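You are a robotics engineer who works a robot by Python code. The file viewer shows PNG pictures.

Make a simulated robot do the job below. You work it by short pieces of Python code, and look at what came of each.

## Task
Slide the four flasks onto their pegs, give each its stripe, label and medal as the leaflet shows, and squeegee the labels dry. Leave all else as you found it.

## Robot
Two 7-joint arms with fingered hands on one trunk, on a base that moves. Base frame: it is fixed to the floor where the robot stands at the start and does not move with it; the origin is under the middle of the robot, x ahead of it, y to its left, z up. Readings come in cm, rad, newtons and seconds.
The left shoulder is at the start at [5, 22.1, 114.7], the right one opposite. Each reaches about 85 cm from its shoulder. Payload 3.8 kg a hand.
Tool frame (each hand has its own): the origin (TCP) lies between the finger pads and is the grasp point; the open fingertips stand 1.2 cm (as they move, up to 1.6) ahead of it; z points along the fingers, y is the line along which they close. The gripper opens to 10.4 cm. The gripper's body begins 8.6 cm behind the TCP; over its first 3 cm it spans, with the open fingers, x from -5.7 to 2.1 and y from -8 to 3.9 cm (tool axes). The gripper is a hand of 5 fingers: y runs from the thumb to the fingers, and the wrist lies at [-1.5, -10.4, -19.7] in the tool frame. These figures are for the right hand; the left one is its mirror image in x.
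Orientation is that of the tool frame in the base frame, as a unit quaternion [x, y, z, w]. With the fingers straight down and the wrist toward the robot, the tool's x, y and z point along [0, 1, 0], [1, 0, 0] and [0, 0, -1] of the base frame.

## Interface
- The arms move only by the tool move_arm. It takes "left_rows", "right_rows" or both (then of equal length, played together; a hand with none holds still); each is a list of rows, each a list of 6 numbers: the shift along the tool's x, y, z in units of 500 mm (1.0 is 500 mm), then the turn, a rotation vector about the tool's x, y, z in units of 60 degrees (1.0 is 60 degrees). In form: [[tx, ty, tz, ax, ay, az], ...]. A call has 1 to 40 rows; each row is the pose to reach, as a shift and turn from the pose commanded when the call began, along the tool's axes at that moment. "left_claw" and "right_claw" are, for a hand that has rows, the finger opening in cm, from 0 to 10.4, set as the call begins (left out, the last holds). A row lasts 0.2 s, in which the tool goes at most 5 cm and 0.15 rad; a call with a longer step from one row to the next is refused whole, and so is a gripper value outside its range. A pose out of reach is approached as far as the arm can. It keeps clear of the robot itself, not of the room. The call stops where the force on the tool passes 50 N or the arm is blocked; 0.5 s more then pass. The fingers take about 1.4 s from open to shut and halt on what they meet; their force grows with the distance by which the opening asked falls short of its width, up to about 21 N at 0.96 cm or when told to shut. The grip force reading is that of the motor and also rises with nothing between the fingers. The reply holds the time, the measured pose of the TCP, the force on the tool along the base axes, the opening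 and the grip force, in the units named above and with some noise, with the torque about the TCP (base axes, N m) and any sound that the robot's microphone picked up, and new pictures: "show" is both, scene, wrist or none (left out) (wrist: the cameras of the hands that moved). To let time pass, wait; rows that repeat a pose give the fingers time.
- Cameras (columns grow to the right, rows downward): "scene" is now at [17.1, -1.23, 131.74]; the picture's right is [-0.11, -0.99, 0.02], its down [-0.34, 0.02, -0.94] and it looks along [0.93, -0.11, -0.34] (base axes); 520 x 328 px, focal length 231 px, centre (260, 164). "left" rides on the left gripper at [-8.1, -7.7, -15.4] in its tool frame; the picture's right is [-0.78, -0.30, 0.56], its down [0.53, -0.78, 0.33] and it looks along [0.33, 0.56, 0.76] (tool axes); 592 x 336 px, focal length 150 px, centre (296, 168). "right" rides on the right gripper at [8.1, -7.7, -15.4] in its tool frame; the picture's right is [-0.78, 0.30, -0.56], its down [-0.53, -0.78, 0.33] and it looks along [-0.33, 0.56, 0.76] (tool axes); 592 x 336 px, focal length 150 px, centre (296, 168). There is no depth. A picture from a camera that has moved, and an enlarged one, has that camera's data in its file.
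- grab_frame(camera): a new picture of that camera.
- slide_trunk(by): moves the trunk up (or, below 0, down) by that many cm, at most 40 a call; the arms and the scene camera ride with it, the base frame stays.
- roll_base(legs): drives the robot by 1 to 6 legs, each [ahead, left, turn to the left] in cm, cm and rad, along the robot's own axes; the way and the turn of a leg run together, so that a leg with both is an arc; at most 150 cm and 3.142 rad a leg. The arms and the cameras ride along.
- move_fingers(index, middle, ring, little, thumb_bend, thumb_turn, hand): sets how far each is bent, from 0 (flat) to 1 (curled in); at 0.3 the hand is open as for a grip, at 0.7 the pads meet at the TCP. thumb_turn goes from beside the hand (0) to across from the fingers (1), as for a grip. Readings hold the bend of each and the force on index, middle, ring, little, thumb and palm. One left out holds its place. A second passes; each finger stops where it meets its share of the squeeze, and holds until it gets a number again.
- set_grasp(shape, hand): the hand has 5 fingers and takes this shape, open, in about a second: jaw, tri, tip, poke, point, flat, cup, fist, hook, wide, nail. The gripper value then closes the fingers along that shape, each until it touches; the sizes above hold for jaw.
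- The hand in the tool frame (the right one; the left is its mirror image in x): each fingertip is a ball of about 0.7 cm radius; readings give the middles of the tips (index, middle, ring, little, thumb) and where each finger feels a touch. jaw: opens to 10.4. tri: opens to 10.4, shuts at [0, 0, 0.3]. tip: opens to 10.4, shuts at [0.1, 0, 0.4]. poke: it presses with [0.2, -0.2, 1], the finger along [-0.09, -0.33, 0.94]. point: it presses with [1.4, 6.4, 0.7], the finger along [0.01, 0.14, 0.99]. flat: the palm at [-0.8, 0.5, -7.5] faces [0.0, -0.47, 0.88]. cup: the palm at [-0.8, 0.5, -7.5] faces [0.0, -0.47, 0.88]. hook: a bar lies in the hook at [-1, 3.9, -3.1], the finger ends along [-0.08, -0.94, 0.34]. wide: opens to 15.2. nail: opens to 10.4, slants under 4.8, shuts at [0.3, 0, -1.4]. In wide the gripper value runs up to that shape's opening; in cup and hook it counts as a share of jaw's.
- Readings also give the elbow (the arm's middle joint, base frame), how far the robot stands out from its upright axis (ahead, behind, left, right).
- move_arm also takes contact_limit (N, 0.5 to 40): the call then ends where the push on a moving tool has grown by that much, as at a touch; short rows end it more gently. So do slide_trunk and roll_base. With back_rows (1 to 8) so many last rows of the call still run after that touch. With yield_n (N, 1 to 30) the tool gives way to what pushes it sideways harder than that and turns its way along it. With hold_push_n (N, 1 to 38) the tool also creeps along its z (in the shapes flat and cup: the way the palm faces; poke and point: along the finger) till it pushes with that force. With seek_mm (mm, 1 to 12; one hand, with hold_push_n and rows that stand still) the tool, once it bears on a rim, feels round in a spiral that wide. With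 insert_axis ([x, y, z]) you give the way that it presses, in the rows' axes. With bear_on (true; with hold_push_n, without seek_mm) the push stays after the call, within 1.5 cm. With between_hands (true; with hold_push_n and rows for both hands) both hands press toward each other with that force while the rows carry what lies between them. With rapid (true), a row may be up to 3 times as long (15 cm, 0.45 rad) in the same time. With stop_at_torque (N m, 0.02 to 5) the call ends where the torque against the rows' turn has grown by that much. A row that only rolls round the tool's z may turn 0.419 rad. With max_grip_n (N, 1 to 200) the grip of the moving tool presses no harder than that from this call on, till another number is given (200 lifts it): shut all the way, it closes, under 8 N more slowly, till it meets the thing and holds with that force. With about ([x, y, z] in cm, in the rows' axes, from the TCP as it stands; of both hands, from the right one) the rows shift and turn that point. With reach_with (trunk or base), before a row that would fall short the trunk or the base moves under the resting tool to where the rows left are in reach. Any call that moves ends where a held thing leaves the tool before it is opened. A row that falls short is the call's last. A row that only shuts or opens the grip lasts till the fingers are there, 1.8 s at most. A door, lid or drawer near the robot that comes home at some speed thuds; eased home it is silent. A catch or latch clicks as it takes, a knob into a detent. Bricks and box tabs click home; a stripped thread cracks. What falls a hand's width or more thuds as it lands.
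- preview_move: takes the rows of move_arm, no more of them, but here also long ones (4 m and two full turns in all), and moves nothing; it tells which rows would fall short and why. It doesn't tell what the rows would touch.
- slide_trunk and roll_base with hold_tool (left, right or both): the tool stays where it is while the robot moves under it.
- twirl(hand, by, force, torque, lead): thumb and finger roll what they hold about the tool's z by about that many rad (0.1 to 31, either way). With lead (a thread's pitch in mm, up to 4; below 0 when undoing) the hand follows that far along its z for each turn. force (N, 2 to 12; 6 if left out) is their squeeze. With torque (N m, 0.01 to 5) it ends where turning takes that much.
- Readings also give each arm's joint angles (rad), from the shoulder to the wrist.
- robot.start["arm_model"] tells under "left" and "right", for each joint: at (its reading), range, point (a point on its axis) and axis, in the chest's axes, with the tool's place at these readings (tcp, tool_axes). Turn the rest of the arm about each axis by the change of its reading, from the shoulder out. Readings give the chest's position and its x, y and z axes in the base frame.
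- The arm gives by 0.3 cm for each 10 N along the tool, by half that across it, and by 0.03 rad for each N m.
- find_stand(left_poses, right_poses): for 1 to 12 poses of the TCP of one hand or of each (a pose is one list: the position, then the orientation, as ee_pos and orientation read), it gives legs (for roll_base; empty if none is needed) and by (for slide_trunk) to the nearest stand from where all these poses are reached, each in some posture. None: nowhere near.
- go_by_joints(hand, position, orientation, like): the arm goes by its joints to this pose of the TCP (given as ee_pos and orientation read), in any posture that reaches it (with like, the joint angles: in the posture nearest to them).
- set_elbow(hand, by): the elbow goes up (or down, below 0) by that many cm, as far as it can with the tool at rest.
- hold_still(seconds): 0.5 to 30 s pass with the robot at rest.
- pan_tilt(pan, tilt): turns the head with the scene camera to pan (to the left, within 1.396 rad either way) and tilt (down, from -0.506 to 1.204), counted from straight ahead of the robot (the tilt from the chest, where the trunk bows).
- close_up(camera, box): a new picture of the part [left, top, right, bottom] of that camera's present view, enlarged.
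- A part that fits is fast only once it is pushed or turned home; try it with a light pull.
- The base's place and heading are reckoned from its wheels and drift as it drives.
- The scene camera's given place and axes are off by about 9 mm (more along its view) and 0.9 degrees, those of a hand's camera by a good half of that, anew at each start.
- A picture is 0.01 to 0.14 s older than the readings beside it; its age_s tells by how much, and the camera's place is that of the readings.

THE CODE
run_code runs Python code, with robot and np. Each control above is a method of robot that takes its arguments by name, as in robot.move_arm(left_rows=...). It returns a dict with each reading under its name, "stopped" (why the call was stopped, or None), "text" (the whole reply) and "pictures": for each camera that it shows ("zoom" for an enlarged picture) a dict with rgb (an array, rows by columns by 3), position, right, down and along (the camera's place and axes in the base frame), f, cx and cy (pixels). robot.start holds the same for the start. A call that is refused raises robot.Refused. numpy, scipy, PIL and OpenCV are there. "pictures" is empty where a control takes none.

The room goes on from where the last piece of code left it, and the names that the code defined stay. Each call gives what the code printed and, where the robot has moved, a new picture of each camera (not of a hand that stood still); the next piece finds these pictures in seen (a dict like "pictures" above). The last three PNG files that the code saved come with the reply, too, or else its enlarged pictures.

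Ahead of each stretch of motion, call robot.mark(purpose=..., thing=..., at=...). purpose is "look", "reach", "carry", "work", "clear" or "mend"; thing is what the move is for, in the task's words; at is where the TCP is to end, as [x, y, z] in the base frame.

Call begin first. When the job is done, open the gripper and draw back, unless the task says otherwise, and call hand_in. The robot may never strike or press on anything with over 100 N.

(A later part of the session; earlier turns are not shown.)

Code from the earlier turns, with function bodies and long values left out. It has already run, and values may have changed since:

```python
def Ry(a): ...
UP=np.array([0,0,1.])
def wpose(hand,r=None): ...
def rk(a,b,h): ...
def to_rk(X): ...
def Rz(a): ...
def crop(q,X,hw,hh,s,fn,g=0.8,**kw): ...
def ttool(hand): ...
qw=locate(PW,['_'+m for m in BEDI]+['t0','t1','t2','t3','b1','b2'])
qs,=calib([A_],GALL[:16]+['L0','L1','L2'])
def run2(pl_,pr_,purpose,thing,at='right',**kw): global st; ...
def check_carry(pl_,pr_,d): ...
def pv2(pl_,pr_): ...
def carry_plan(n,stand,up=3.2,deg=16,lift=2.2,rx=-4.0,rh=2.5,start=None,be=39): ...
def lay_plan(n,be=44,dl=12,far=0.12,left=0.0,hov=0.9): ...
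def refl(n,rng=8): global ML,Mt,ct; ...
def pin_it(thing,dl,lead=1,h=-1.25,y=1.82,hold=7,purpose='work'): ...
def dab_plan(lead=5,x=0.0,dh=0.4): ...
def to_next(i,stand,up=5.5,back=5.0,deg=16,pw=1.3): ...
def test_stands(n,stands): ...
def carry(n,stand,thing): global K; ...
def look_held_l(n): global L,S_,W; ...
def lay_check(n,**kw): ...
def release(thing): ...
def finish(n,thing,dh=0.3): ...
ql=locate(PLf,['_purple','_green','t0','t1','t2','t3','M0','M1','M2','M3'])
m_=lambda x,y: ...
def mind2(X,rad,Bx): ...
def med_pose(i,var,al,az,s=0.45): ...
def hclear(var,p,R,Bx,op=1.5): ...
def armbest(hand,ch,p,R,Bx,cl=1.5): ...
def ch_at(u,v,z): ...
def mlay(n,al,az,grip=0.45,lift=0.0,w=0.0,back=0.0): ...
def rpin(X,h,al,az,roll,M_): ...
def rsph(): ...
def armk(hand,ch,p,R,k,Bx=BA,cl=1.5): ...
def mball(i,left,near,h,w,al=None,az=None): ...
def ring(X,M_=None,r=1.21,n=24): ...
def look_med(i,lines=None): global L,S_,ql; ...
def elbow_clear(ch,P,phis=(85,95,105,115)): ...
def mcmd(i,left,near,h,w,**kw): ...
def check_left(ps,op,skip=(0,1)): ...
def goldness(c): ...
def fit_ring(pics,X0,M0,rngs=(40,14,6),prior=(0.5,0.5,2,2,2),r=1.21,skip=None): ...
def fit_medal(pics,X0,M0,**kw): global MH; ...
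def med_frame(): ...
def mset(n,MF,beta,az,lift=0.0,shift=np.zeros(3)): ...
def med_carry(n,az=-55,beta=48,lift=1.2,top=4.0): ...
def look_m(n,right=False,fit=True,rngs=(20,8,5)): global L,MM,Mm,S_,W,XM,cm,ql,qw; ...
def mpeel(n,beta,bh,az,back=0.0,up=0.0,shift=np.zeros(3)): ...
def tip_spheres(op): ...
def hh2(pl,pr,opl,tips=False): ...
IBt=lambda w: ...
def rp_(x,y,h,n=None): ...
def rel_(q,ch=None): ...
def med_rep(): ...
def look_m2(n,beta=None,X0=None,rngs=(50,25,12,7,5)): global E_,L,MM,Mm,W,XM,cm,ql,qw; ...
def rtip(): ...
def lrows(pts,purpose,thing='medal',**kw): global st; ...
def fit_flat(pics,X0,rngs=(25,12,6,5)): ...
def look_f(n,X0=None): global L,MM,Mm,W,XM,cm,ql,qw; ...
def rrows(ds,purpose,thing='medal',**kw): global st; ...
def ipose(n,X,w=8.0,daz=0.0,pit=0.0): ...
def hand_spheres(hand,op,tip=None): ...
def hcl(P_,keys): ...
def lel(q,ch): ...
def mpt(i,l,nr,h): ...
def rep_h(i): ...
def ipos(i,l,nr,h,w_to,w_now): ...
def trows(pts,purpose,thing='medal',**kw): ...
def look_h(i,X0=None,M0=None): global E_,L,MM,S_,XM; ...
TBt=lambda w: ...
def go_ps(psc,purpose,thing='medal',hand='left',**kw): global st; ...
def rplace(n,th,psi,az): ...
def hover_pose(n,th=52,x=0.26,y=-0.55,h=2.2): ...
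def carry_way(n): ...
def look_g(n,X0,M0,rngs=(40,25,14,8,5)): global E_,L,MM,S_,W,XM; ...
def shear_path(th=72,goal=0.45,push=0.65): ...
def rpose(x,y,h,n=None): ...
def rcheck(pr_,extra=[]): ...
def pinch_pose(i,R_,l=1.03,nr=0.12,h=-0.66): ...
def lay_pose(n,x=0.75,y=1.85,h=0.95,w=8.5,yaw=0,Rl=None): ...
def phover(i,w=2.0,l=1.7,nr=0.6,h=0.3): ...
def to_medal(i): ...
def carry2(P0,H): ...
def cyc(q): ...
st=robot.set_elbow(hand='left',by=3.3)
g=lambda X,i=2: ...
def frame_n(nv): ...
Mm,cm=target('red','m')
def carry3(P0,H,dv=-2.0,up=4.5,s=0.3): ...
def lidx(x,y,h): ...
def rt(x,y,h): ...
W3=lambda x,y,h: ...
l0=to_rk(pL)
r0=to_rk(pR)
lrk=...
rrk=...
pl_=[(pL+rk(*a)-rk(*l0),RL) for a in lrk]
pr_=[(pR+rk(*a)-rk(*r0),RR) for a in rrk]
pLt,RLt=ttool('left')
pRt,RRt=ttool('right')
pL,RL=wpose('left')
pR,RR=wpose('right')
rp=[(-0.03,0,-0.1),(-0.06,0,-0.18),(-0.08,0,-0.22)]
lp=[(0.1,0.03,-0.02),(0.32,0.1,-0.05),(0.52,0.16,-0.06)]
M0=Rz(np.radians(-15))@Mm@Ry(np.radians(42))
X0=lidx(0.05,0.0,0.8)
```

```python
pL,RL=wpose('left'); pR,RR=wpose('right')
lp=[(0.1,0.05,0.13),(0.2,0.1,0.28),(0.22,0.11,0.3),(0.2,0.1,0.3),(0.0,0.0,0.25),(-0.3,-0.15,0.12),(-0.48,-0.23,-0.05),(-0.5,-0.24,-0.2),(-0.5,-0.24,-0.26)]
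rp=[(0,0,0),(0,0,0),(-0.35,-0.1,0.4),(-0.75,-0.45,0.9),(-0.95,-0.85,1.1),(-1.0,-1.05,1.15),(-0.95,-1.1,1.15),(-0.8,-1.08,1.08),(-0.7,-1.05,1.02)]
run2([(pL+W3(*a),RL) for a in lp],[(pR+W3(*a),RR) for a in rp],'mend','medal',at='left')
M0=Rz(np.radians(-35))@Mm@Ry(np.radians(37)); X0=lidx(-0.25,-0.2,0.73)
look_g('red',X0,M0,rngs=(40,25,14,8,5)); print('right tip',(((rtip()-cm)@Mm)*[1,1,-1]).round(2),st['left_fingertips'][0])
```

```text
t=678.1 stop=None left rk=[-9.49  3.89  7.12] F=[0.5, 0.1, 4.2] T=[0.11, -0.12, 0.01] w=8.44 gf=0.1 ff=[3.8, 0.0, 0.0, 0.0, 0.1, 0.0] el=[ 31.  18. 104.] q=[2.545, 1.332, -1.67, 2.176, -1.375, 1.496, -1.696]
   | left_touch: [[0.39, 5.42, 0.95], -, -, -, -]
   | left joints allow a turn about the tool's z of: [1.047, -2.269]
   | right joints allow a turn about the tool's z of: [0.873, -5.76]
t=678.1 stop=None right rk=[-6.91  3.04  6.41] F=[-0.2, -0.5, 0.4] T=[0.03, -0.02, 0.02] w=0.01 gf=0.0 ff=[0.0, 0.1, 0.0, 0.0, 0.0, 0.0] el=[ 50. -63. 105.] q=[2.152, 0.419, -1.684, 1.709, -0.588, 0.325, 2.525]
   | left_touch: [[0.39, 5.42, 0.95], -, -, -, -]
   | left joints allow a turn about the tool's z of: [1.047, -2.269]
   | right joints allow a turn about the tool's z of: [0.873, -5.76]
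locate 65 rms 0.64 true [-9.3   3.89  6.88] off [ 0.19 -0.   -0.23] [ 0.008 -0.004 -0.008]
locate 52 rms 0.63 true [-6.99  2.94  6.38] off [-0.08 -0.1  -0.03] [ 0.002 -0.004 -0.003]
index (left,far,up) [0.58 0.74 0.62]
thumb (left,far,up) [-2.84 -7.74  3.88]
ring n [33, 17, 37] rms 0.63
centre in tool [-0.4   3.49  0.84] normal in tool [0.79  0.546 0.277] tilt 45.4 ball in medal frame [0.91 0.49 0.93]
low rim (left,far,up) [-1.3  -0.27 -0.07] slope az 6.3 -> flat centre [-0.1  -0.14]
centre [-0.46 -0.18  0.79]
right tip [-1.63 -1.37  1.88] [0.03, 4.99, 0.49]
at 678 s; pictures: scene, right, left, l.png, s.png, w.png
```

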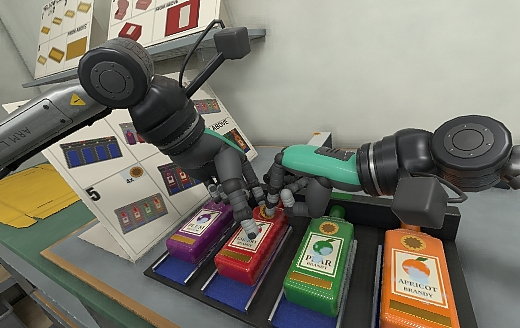

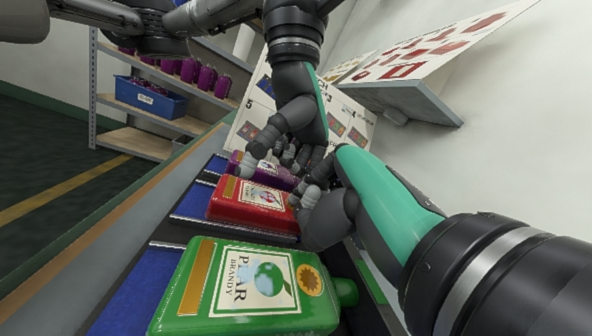

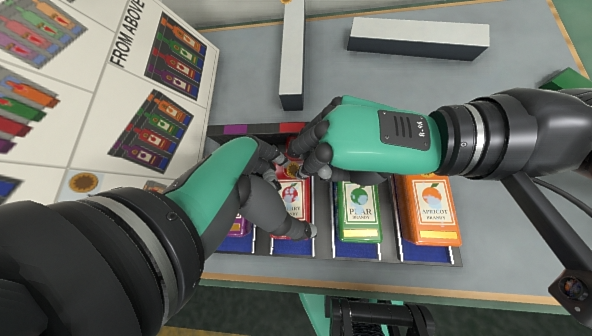

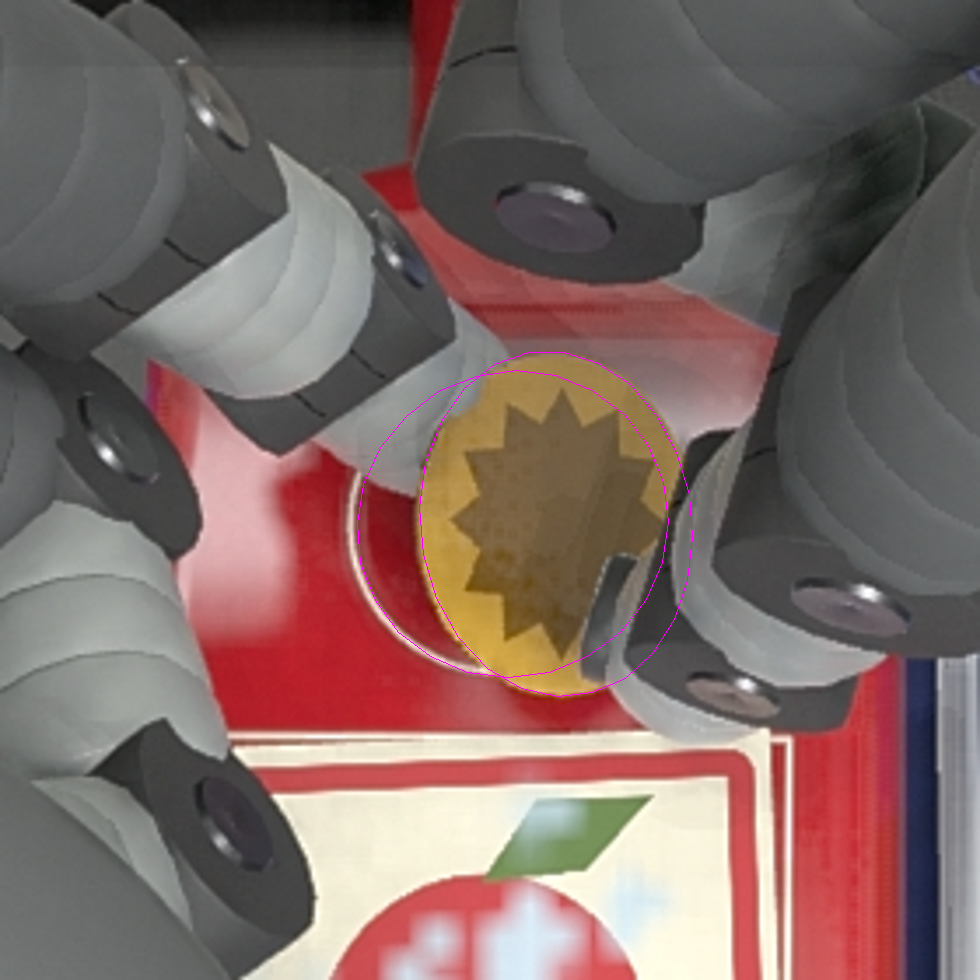

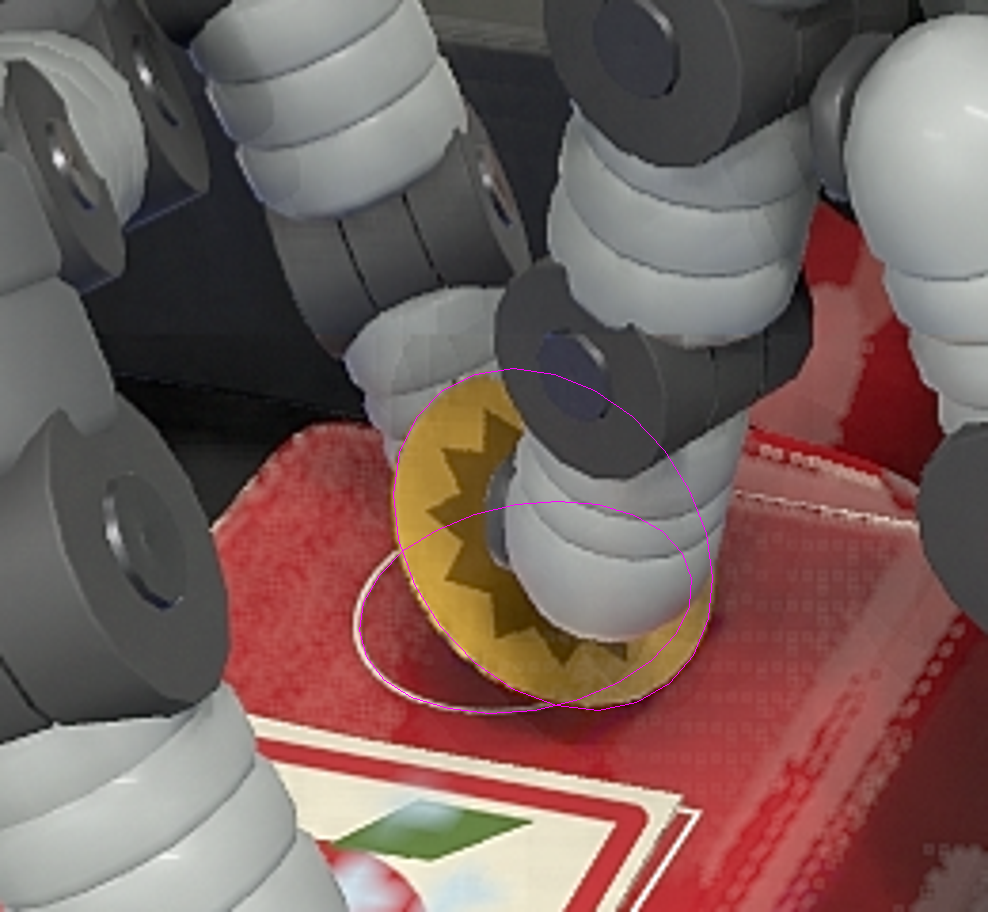

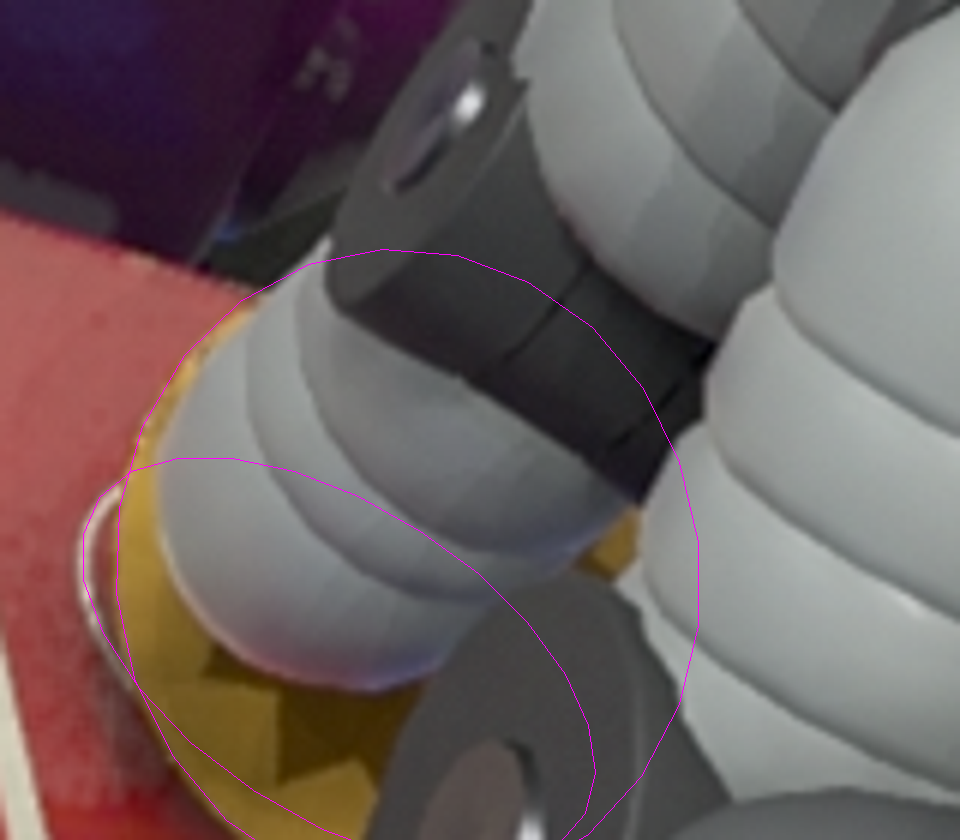

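```python
pL,RL=wpose('left'); pR,RR=wpose('right'); r0=np.array([-1.58,-1.29,1.86])
rp=[np.array(a)-r0 for a in ((-1.45,-1.22,1.86),(-1.1,-1.05,1.82),(-0.8,-0.93,1.66),(-0.62,-0.85,1.4),(-0.58,-0.81,1.12),(-0.58,-0.81,0.92),(-0.58,-0.81,0.8))]
lp=[(0.02,0,0.15),(0.15,0,0.2),(0.2,0,0.18)]
run2([(pL+W3(*a),RL) for a in lp],[(pR+W3(*a),RR) for a in rp],'work','medal',at='right')
M0=Rz(np.radians(-45))@Mm@Ry(np.radians(35)); X0=lidx(-0.25,-0.2,0.7)
look_g('red',X0,M0,rngs=(40,25,14,8,5)); print('right tip',(((rtip()-cm)@Mm)*[1,1,-1]).round(2),st['left_fingertips'][0])
```

```text
t=679.9 stop=None left rk=[-9.58  4.16  7.21] F=[0.6, 1.8, 0.7] T=[0.04, -0.05, 0.06] w=8.45 gf=0.0 ff=[4.7, 0.0, 0.0, 0.0, 0.1, 0.0] el=[ 31.  18. 104.] q=[2.543, 1.335, -1.669, 2.173, -1.37, 1.503, -1.703]
   | left_touch: [[0.16, 4.95, 0.34], -, -, -, -]
   | right_touch: [[-0.34, 0.22, 1.0], -, -, -, -]
   | left joints allow a turn about the tool's z of: [0.873, -2.269]
   | right joints allow a turn about the tool's z of: [0.873, -1.92]
t=679.9 stop=None right rk=[-6.58  4.06  5.49] F=[-0.1, -3.4, 6.0] T=[0.04, 0.04, 0.0] w=0.01 gf=0.0 ff=[6.9, 0.1, 0.0, 0.0, 0.1, 0.0] el=[ 51. -62. 104.] q=[2.126, 0.382, -1.681, 1.67, -0.59, 0.321, 2.505]
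   | left_touch: [[0.16, 4.95, 0.34], -, -, -, -]
   | right_touch: [[-0.34, 0.22, 1.0], -, -, -, -]
   | left joints allow a turn about the tool's z of: [0.873, -2.269]
   | right joints allow a turn about the tool's z of: [0.873, -1.92]
locate 63 rms 0.65 true [-9.4   4.13  6.94] off [ 0.19 -0.03 -0.27] [ 0.008 -0.006 -0.005]
locate 49 rms 0.52 true [-6.48  4.06  5.6 ] off [ 0.1  -0.    0.12] [ 0.003 -0.002 -0.002]
index (left,far,up) [0.98 0.74 0.73]
thumb (left,far,up) [-2.6  -7.82  3.98]
ring n [29, 21, 24] rms 0.74
centre in tool [-0.3   3.72  0.77] normal in tool [0.374 0.835 0.405] tilt 40.2 ball in medal frame [ 0.97 -0.13  0.88]
low rim (left,far,up) [-0.59 -0.84  0.  ] slope az 50.4 -> flat centre [0.18 0.09]
centre [-0.01 -0.13  0.79]
right tip [-0.55 -0.63  1.04] [0.07, 5.12, 0.33]
at 680 s; pictures: scene, right, l.png, s.png, w.png
```

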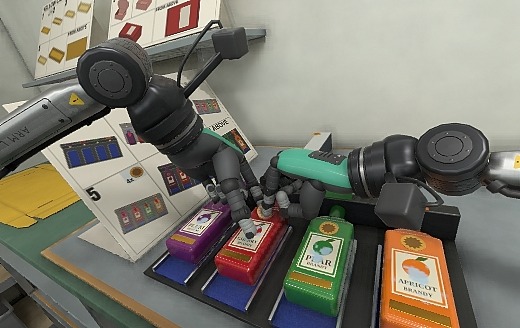

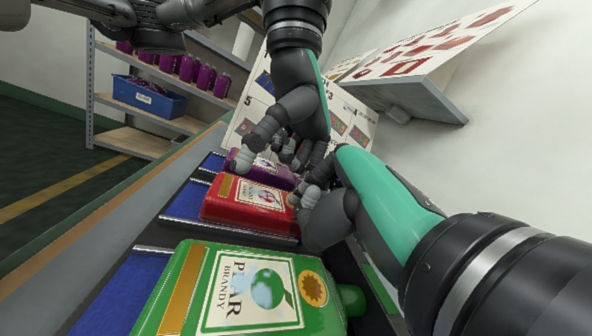

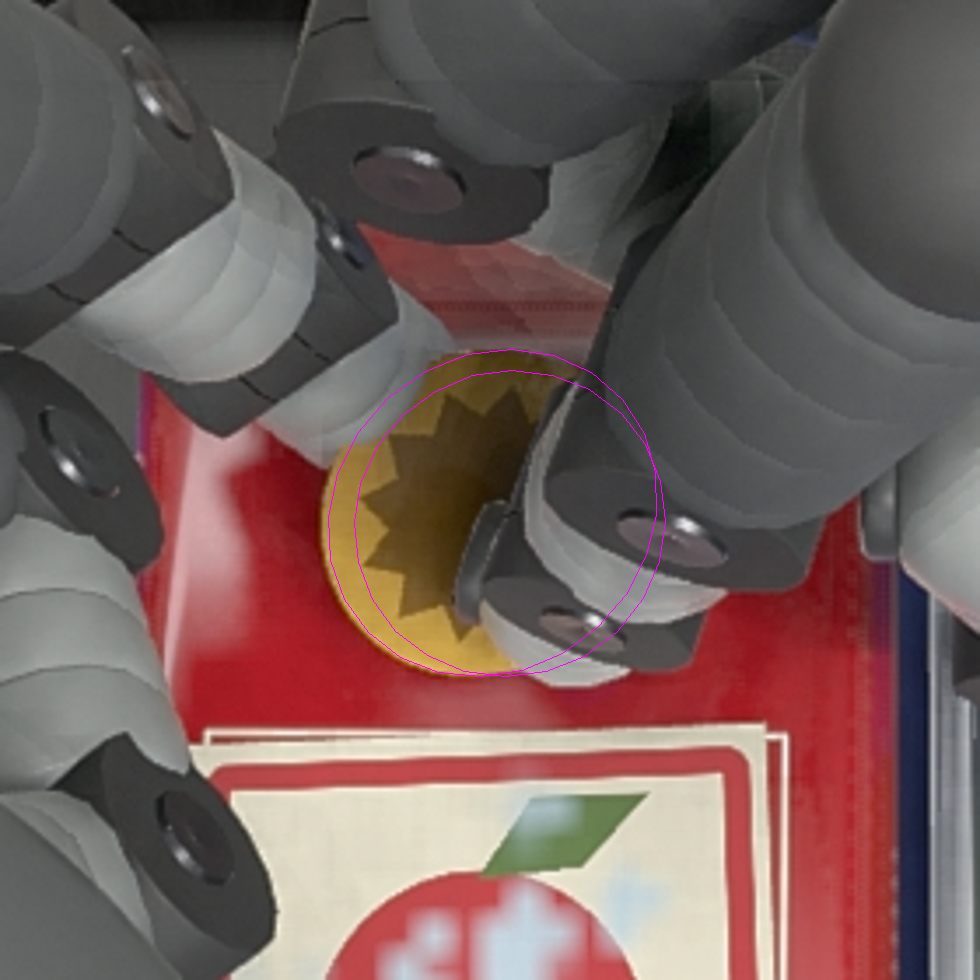

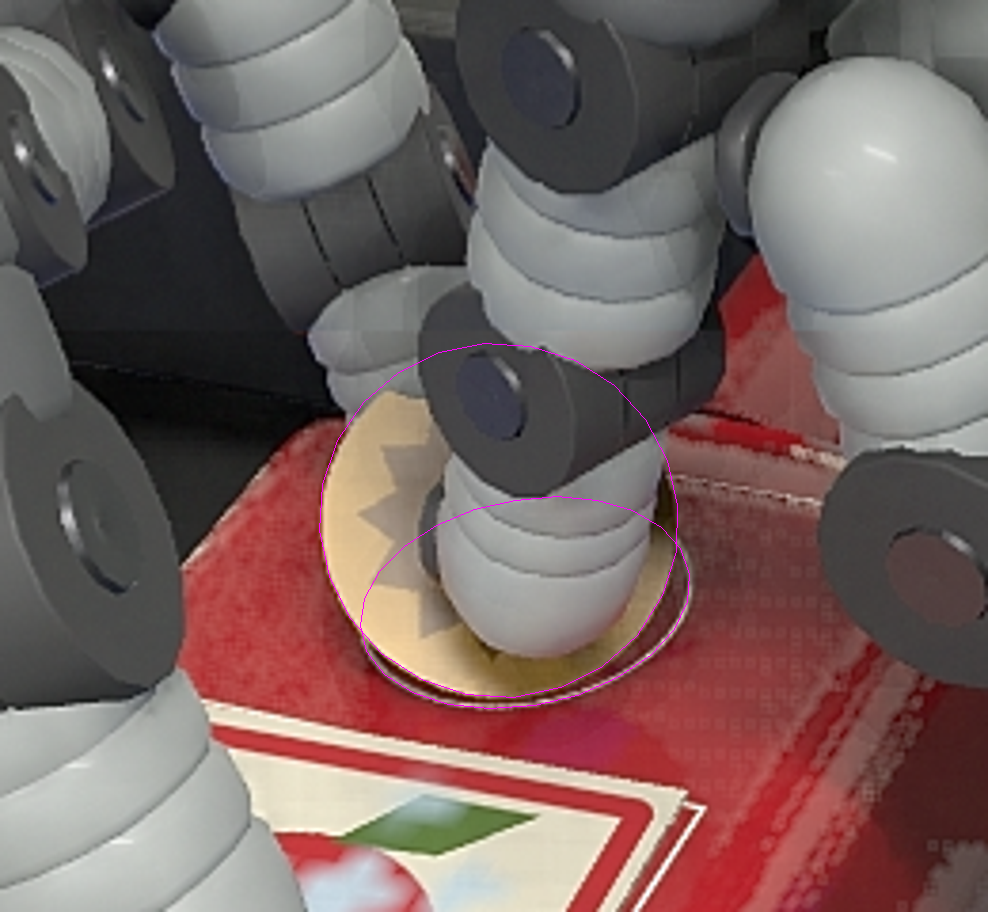

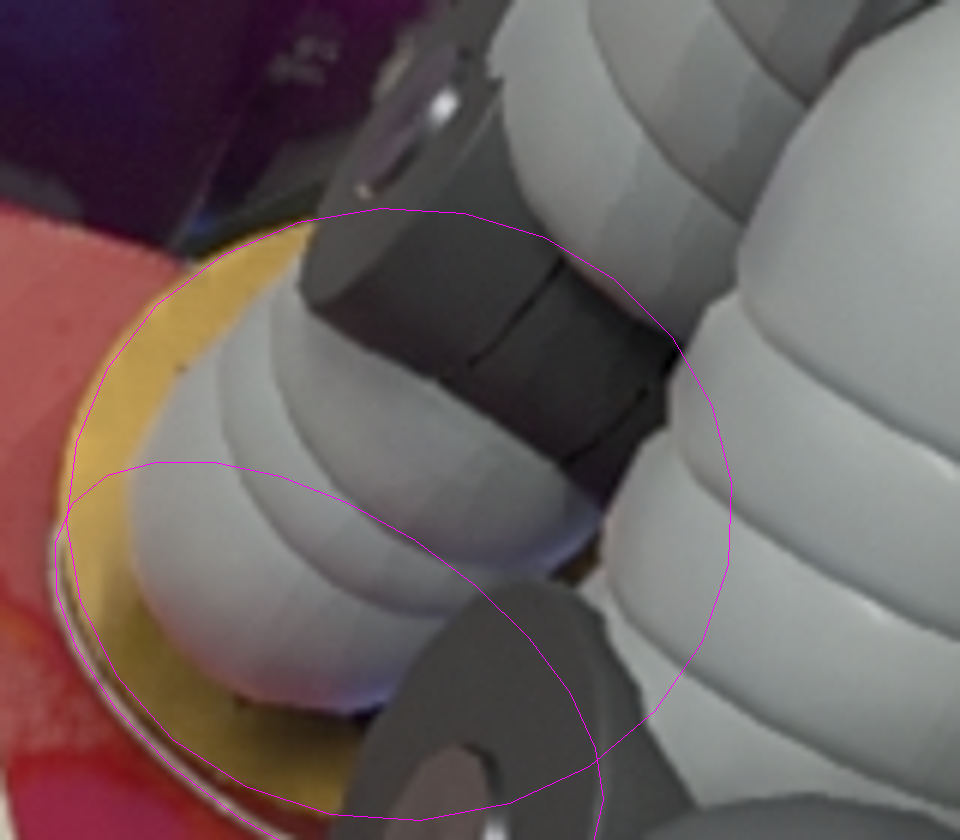

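```python
pL,RL=wpose('left'); pR,RR=wpose('right')
rp=[(-0.08,-0.04,-0.06),(-0.15,-0.08,-0.12),(-0.18,-0.1,-0.16),(-0.18,-0.1,-0.18)]
lp=[(0.0,0.0,0.02),(0.07,0.09,0.05),(0.17,0.21,0.06),(0.26,0.32,0.06)]
run2([(pL+W3(*a),RL) for a in lp],[(pR+W3(*a),RR) for a in rp],'work','medal',at='left')
M0=Rz(np.radians(-50))@Mm@Ry(np.radians(33)); X0=lidx(0.1,0.0,0.66)
look_g('red',X0,M0,rngs=(40,25,14,8,5)); print('right tip',(((rtip()-cm)@Mm)*[1,1,-1]).round(2),st['left_fingertips'][0])
```

```text
t=681.0 stop=None left rk=[-9.45  4.32  7.1 ] F=[0.5, 1.8, -2.7] T=[-0.04, 0.11, 0.01] w=8.24 gf=0.1 ff=[2.9, 0.0, 0.1, 0.0, 0.1, 0.0] el=[ 31.  18. 104.] q=[2.539, 1.33, -1.669, 2.159, -1.368, 1.503, -1.712]
   | left_touch: [[-0.22, 4.45, 0.02], -, -, -, -]
   | right_touch: [[-0.32, 0.49, 0.96], -, -, -, -]
   | left joints allow a turn about the tool's z of: [0.873, -2.094]
   | right joints allow a turn about the tool's z of: [0.873, -2.094]
t=681.0 stop=None right rk=[-6.64  3.89  5.53] F=[-0.8, -2.4, 8.4] T=[0.05, 0.03, 0.01] w=0.01 gf=0.0 ff=[8.0, 0.0, 0.0, 0.0, 0.1, 0.1] el=[ 51. -62. 104.] q=[2.124, 0.391, -1.681, 1.681, -0.59, 0.316, 2.501]
   | left_touch: [[-0.22, 4.45, 0.02], -, -, -, -]
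   | right_touch: [[-0.32, 0.49, 0.96], -, -, -, -]
   | left joints allow a turn about the tool's z of: [0.873, -2.094]
   | right joints allow a turn about the tool's z of: [0.873, -2.094]
locate 66 rms 0.68 true [-9.1   4.25  6.93] off [ 0.34 -0.07 -0.18] [ 0.006 -0.007 -0.005]
locate 52 rms 0.75 true [-6.59  3.65  5.57] off [ 0.05 -0.24  0.04] [ 0.002 -0.001  0.   ]
index (left,far,up) [0.87 0.9  0.79]
thumb (left,far,up) [-2.47 -7.52  3.98]
ring n [30, 19, 23] rms 0.6
centre in tool [-0.24  3.5   0.86] normal in tool [0.317 0.839 0.442] tilt 38.7 ball in medal frame [ 1.05 -0.06  0.75]
low rim (left,far,up) [-0.49 -0.86 -0.03] slope az 56.3 -> flat centre [0.18 0.14]
centre [ 0.04 -0.08  0.73]
right tip [-0.89 -0.71  1.12] [-0.08, 4.9, 0.37]
at 681 s; pictures: scene, l.png, s.png, w.png
```

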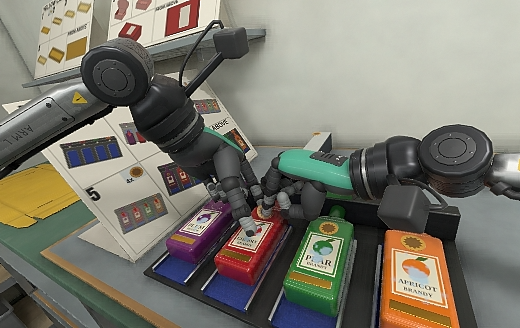

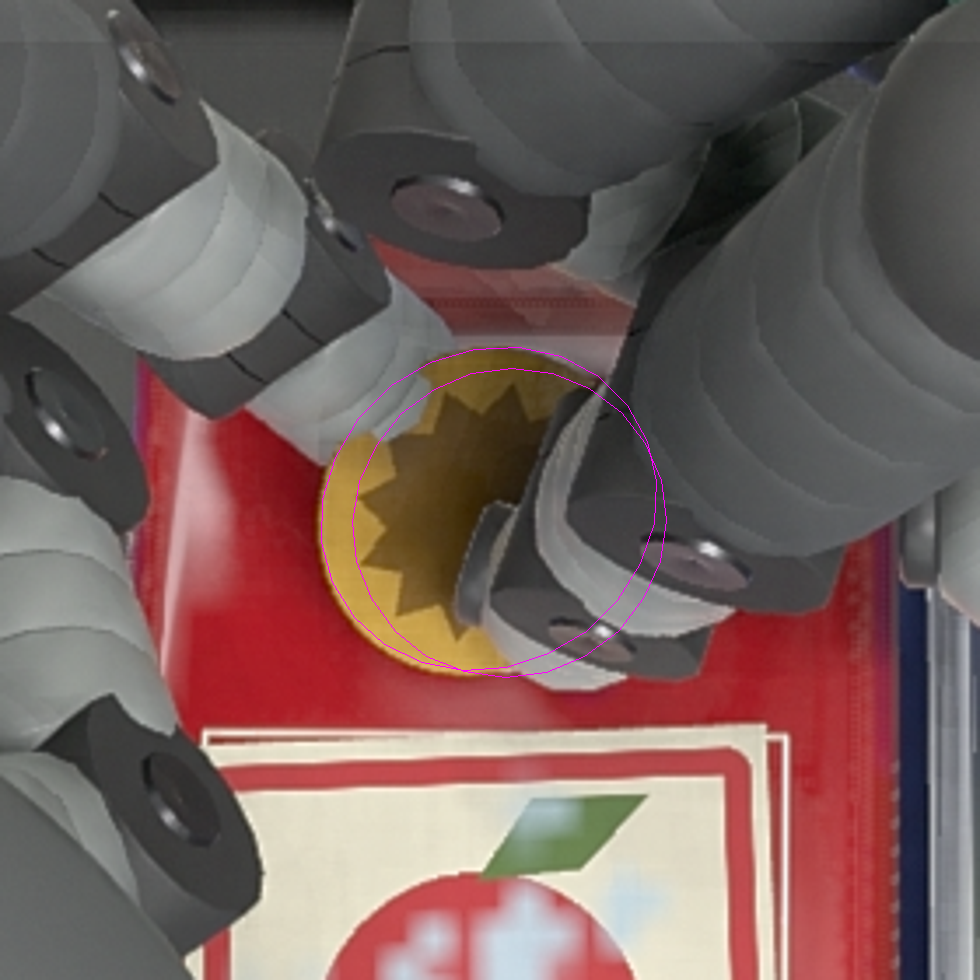

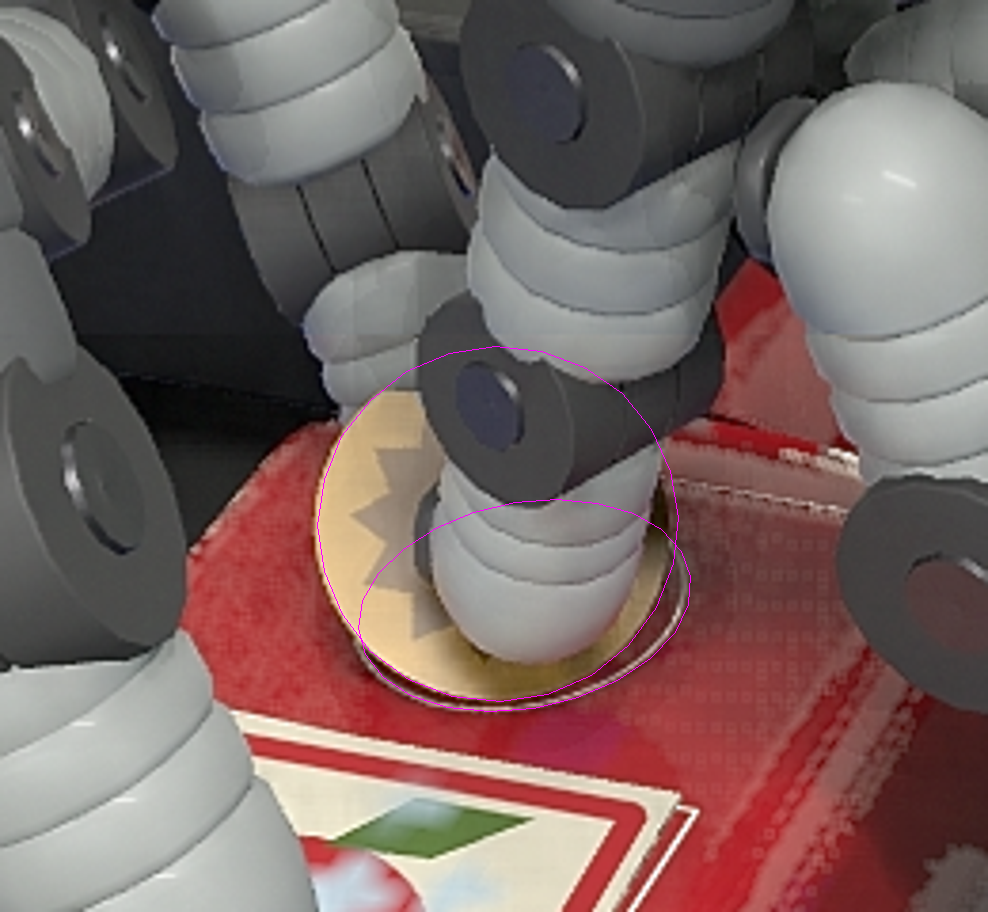

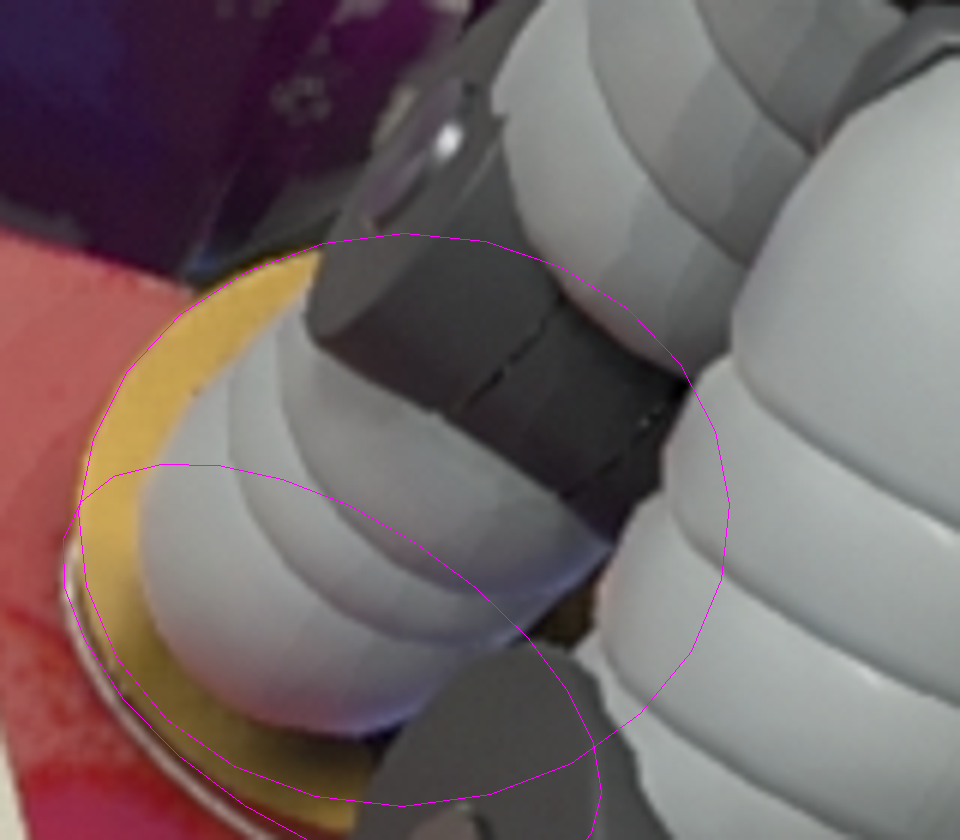

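```python
pL,RL=wpose('left'); pR,RR=wpose('right')
rp=[(-0.02,-0.02,-0.0),(-0.04,-0.04,-0.0),(-0.05,-0.05,-0.0),(-0.05,-0.05,0.0)]
lp=[(0.05,0.07,0.0),(0.14,0.19,0.0),(0.23,0.31,0.0),(0.3,0.41,0.0)]
run2([(pL+W3(*a),RL) for a in lp],[(pR+W3(*a),RR) for a in rp],'work','medal',at='left')
M0=Rz(np.radians(-54))@Mm@Ry(np.radians(30)); X0=lidx(0.15,0.05,0.62)
look_g('red',X0,M0,rngs=(40,25,14,8,5)); print('right tip',(((rtip()-cm)@Mm)*[1,1,-1]).round(2),st['left_fingertips'][0])
```

```text
t=682.3 stop=None left rk=[-8.85  4.7   7.3 ] F=[0.1, 0.0, 0.3] T=[-0.01, -0.02, 0.01] w=8.06 gf=0.1 ff=[0.9, 0.1, 0.1, 0.0, 0.0, 0.0] el=[ 31.  17. 104.] q=[2.534, 1.328, -1.667, 2.143, -1.372, 1.501, -1.728]
   | left_touch: [[-0.24, 4.29, -0.09], -, -, -, -]
   | left joints allow a turn about the tool's z of: [0.873, -2.094]
   | right joints allow a turn about the tool's z of: [0.873, -2.094]
t=682.3 stop=None right rk=[-6.6   3.82  5.08] F=[0.2, -0.7, -0.2] T=[0.0, -0.04, -0.01] w=0.01 gf=0.0 ff=[0.0, 0.0, 0.0, 0.0, 0.1, 0.0] el=[ 51. -63. 103.] q=[2.121, 0.393, -1.684, 1.684, -0.592, 0.314, 2.498]
   | left_touch: [[-0.24, 4.29, -0.09], -, -, -, -]
   | left joints allow a turn about the tool's z of: [0.873, -2.094]
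   | right joints allow a turn about the tool's z of: [0.873, -2.094]
locate 71 rms 0.58 true [-8.66  4.53  7.2 ] off [ 0.19 -0.17 -0.11] [ 0.003 -0.005 -0.002]
locate 47 rms 0.57 true [-6.6   3.81  5.14] off [-0.   -0.01  0.06] [ 0.001 -0.002 -0.002]
index (left,far,up) [1.23 1.28 0.92]
thumb (left,far,up) [-2.2  -7.07  4.26]
ring n [0, 3, 40] rms 0.88
centre in tool [-0.05  3.74  1.06] normal in tool [0.391 0.876 0.283] tilt 47.1 ball in medal frame [ 0.93 -0.09  0.65]
low rim (left,far,up) [-0.09 -0.14 -0.2 ] slope az 47.6 -> flat centre [0.73 0.75]
centre [0.47 0.46 0.68]
right tip [-0.72 -0.78  0.6 ] [0.05, 4.91, 0.47]
at 682 s; pictures: scene, right, left, l.png, s.png, w.png
```

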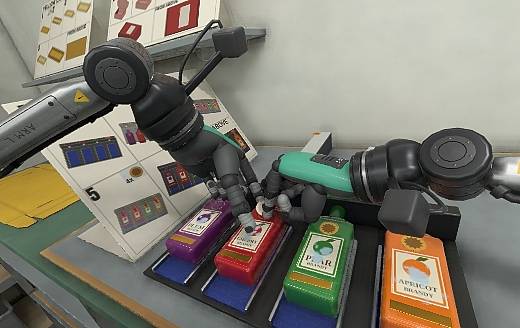

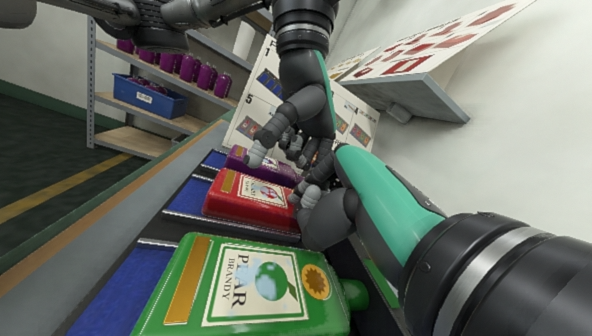

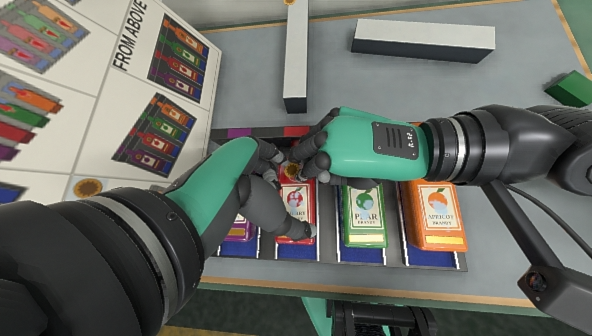

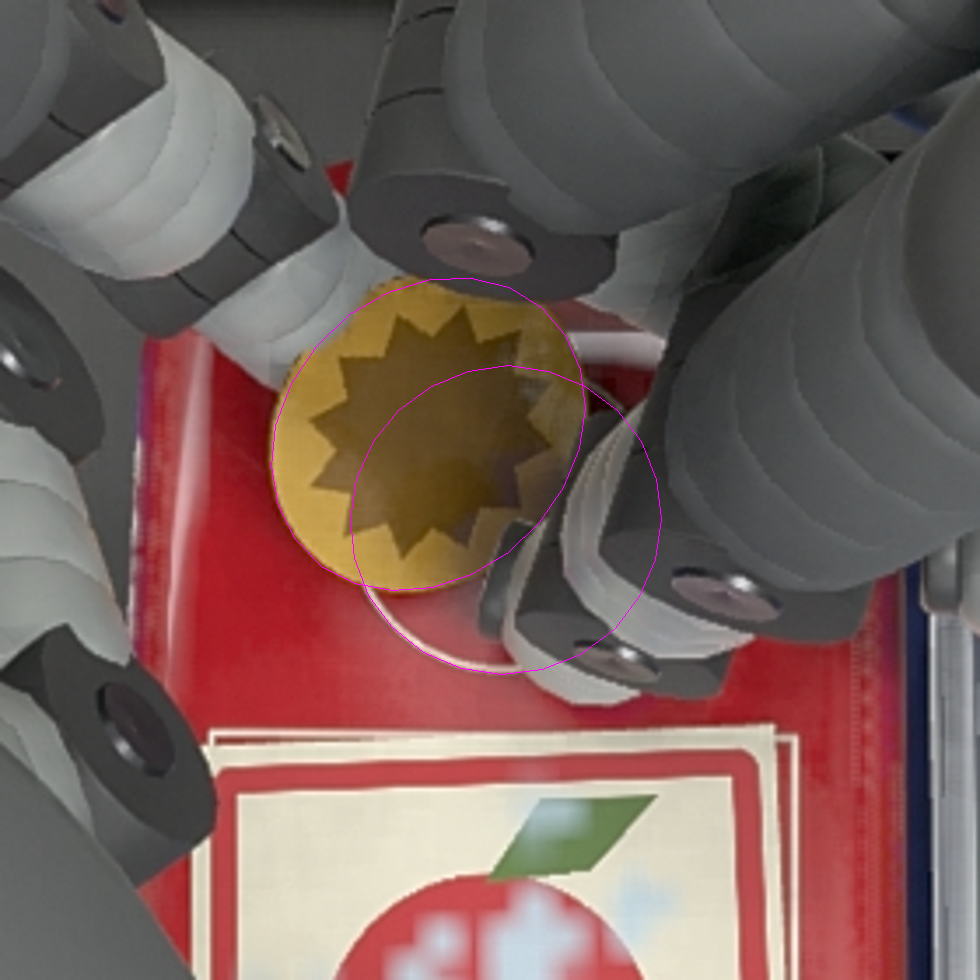

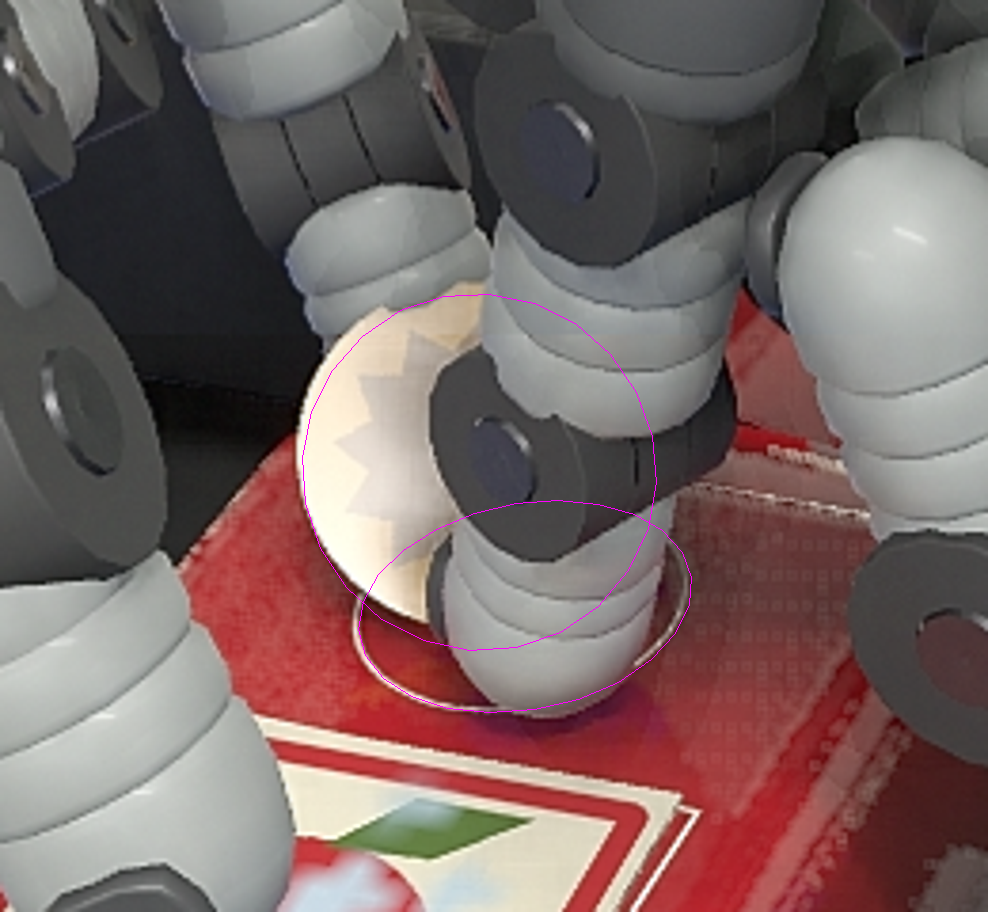

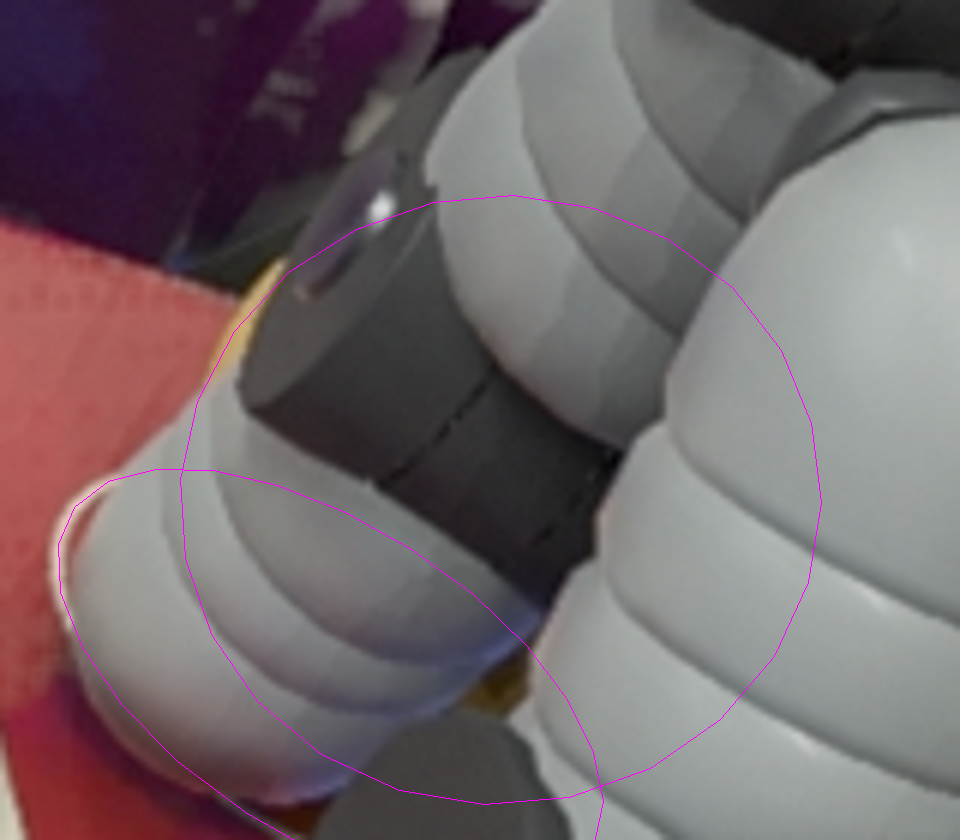

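```python
pL,RL=wpose('left'); pR,RR=wpose('right'); pLt,RLt=ttool('left'); pRt,RRt=ttool('right'); r0=np.array([-0.72,-0.8,0.62])
path=[(-0.72,-0.8,0.9),(-0.55,-0.62,1.55),(-0.1,-0.15,2.05),(0.3,0.25,2.08),(0.45,0.4,1.8),(0.5,0.45,1.5),(0.5,0.45,1.2),(0.48,0.43,0.95)]
for a in path: print(a,hh2((pLt,RLt),(pRt+W3(*(np.array(a)-r0)),RRt),8.5),hh2((pLt,RLt),(pRt+W3(*(np.array(a)-r0)),RRt),8.5,tips=True)[0])
print(hh2((pLt,RLt),(pRt,RRt),8.5))
W=crop(qw,cm+UP*2.5,230,200,2.0,'w.png'); S_=crop(qs,cm+UP*2.5,250,220,2.0,'s.png'); L=crop(ql,cm+UP*2.5,300,300,1.6,'l.png')
```

```text
(-0.72, -0.8, 0.9) (1.68, [1.0, 0.9, -2.7], [0.2, 1.4, -1.2]) 1.4
(-0.55, -0.62, 1.55) (1.37, [1.0, 0.9, -2.7], [0.2, 1.4, -1.2]) 1.25
(-0.1, -0.15, 2.05) (1.06, [1.0, 3.1, -3.0], [0.2, 1.4, -1.2]) 0.86
(0.3, 0.25, 2.08) (0.72, [1.0, 3.1, -3.0], [0.2, 1.4, -1.2]) 0.43
(0.45, 0.4, 1.8) (0.63, [1.0, 3.1, -3.0], [0.2, 1.4, -1.2]) 0.1
(0.5, 0.45, 1.5) (0.65, [1.0, 3.1, -3.0], [0.2, 1.4, -1.2]) -0.12
(0.5, 0.45, 1.2) (0.74, [1.0, 3.1, -3.0], [0.2, 1.4, -1.2]) -0.24
(0.48, 0.43, 0.95) (0.73, [-0.5, 6.2, -3.6], [-1.0, 3.1, -3.0]) -0.27
(1.62, [1.0, 3.1, -3.0], [-1.0, 3.1, -3.0])
at 682 s; pictures: w.png, s.png, l.png
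```

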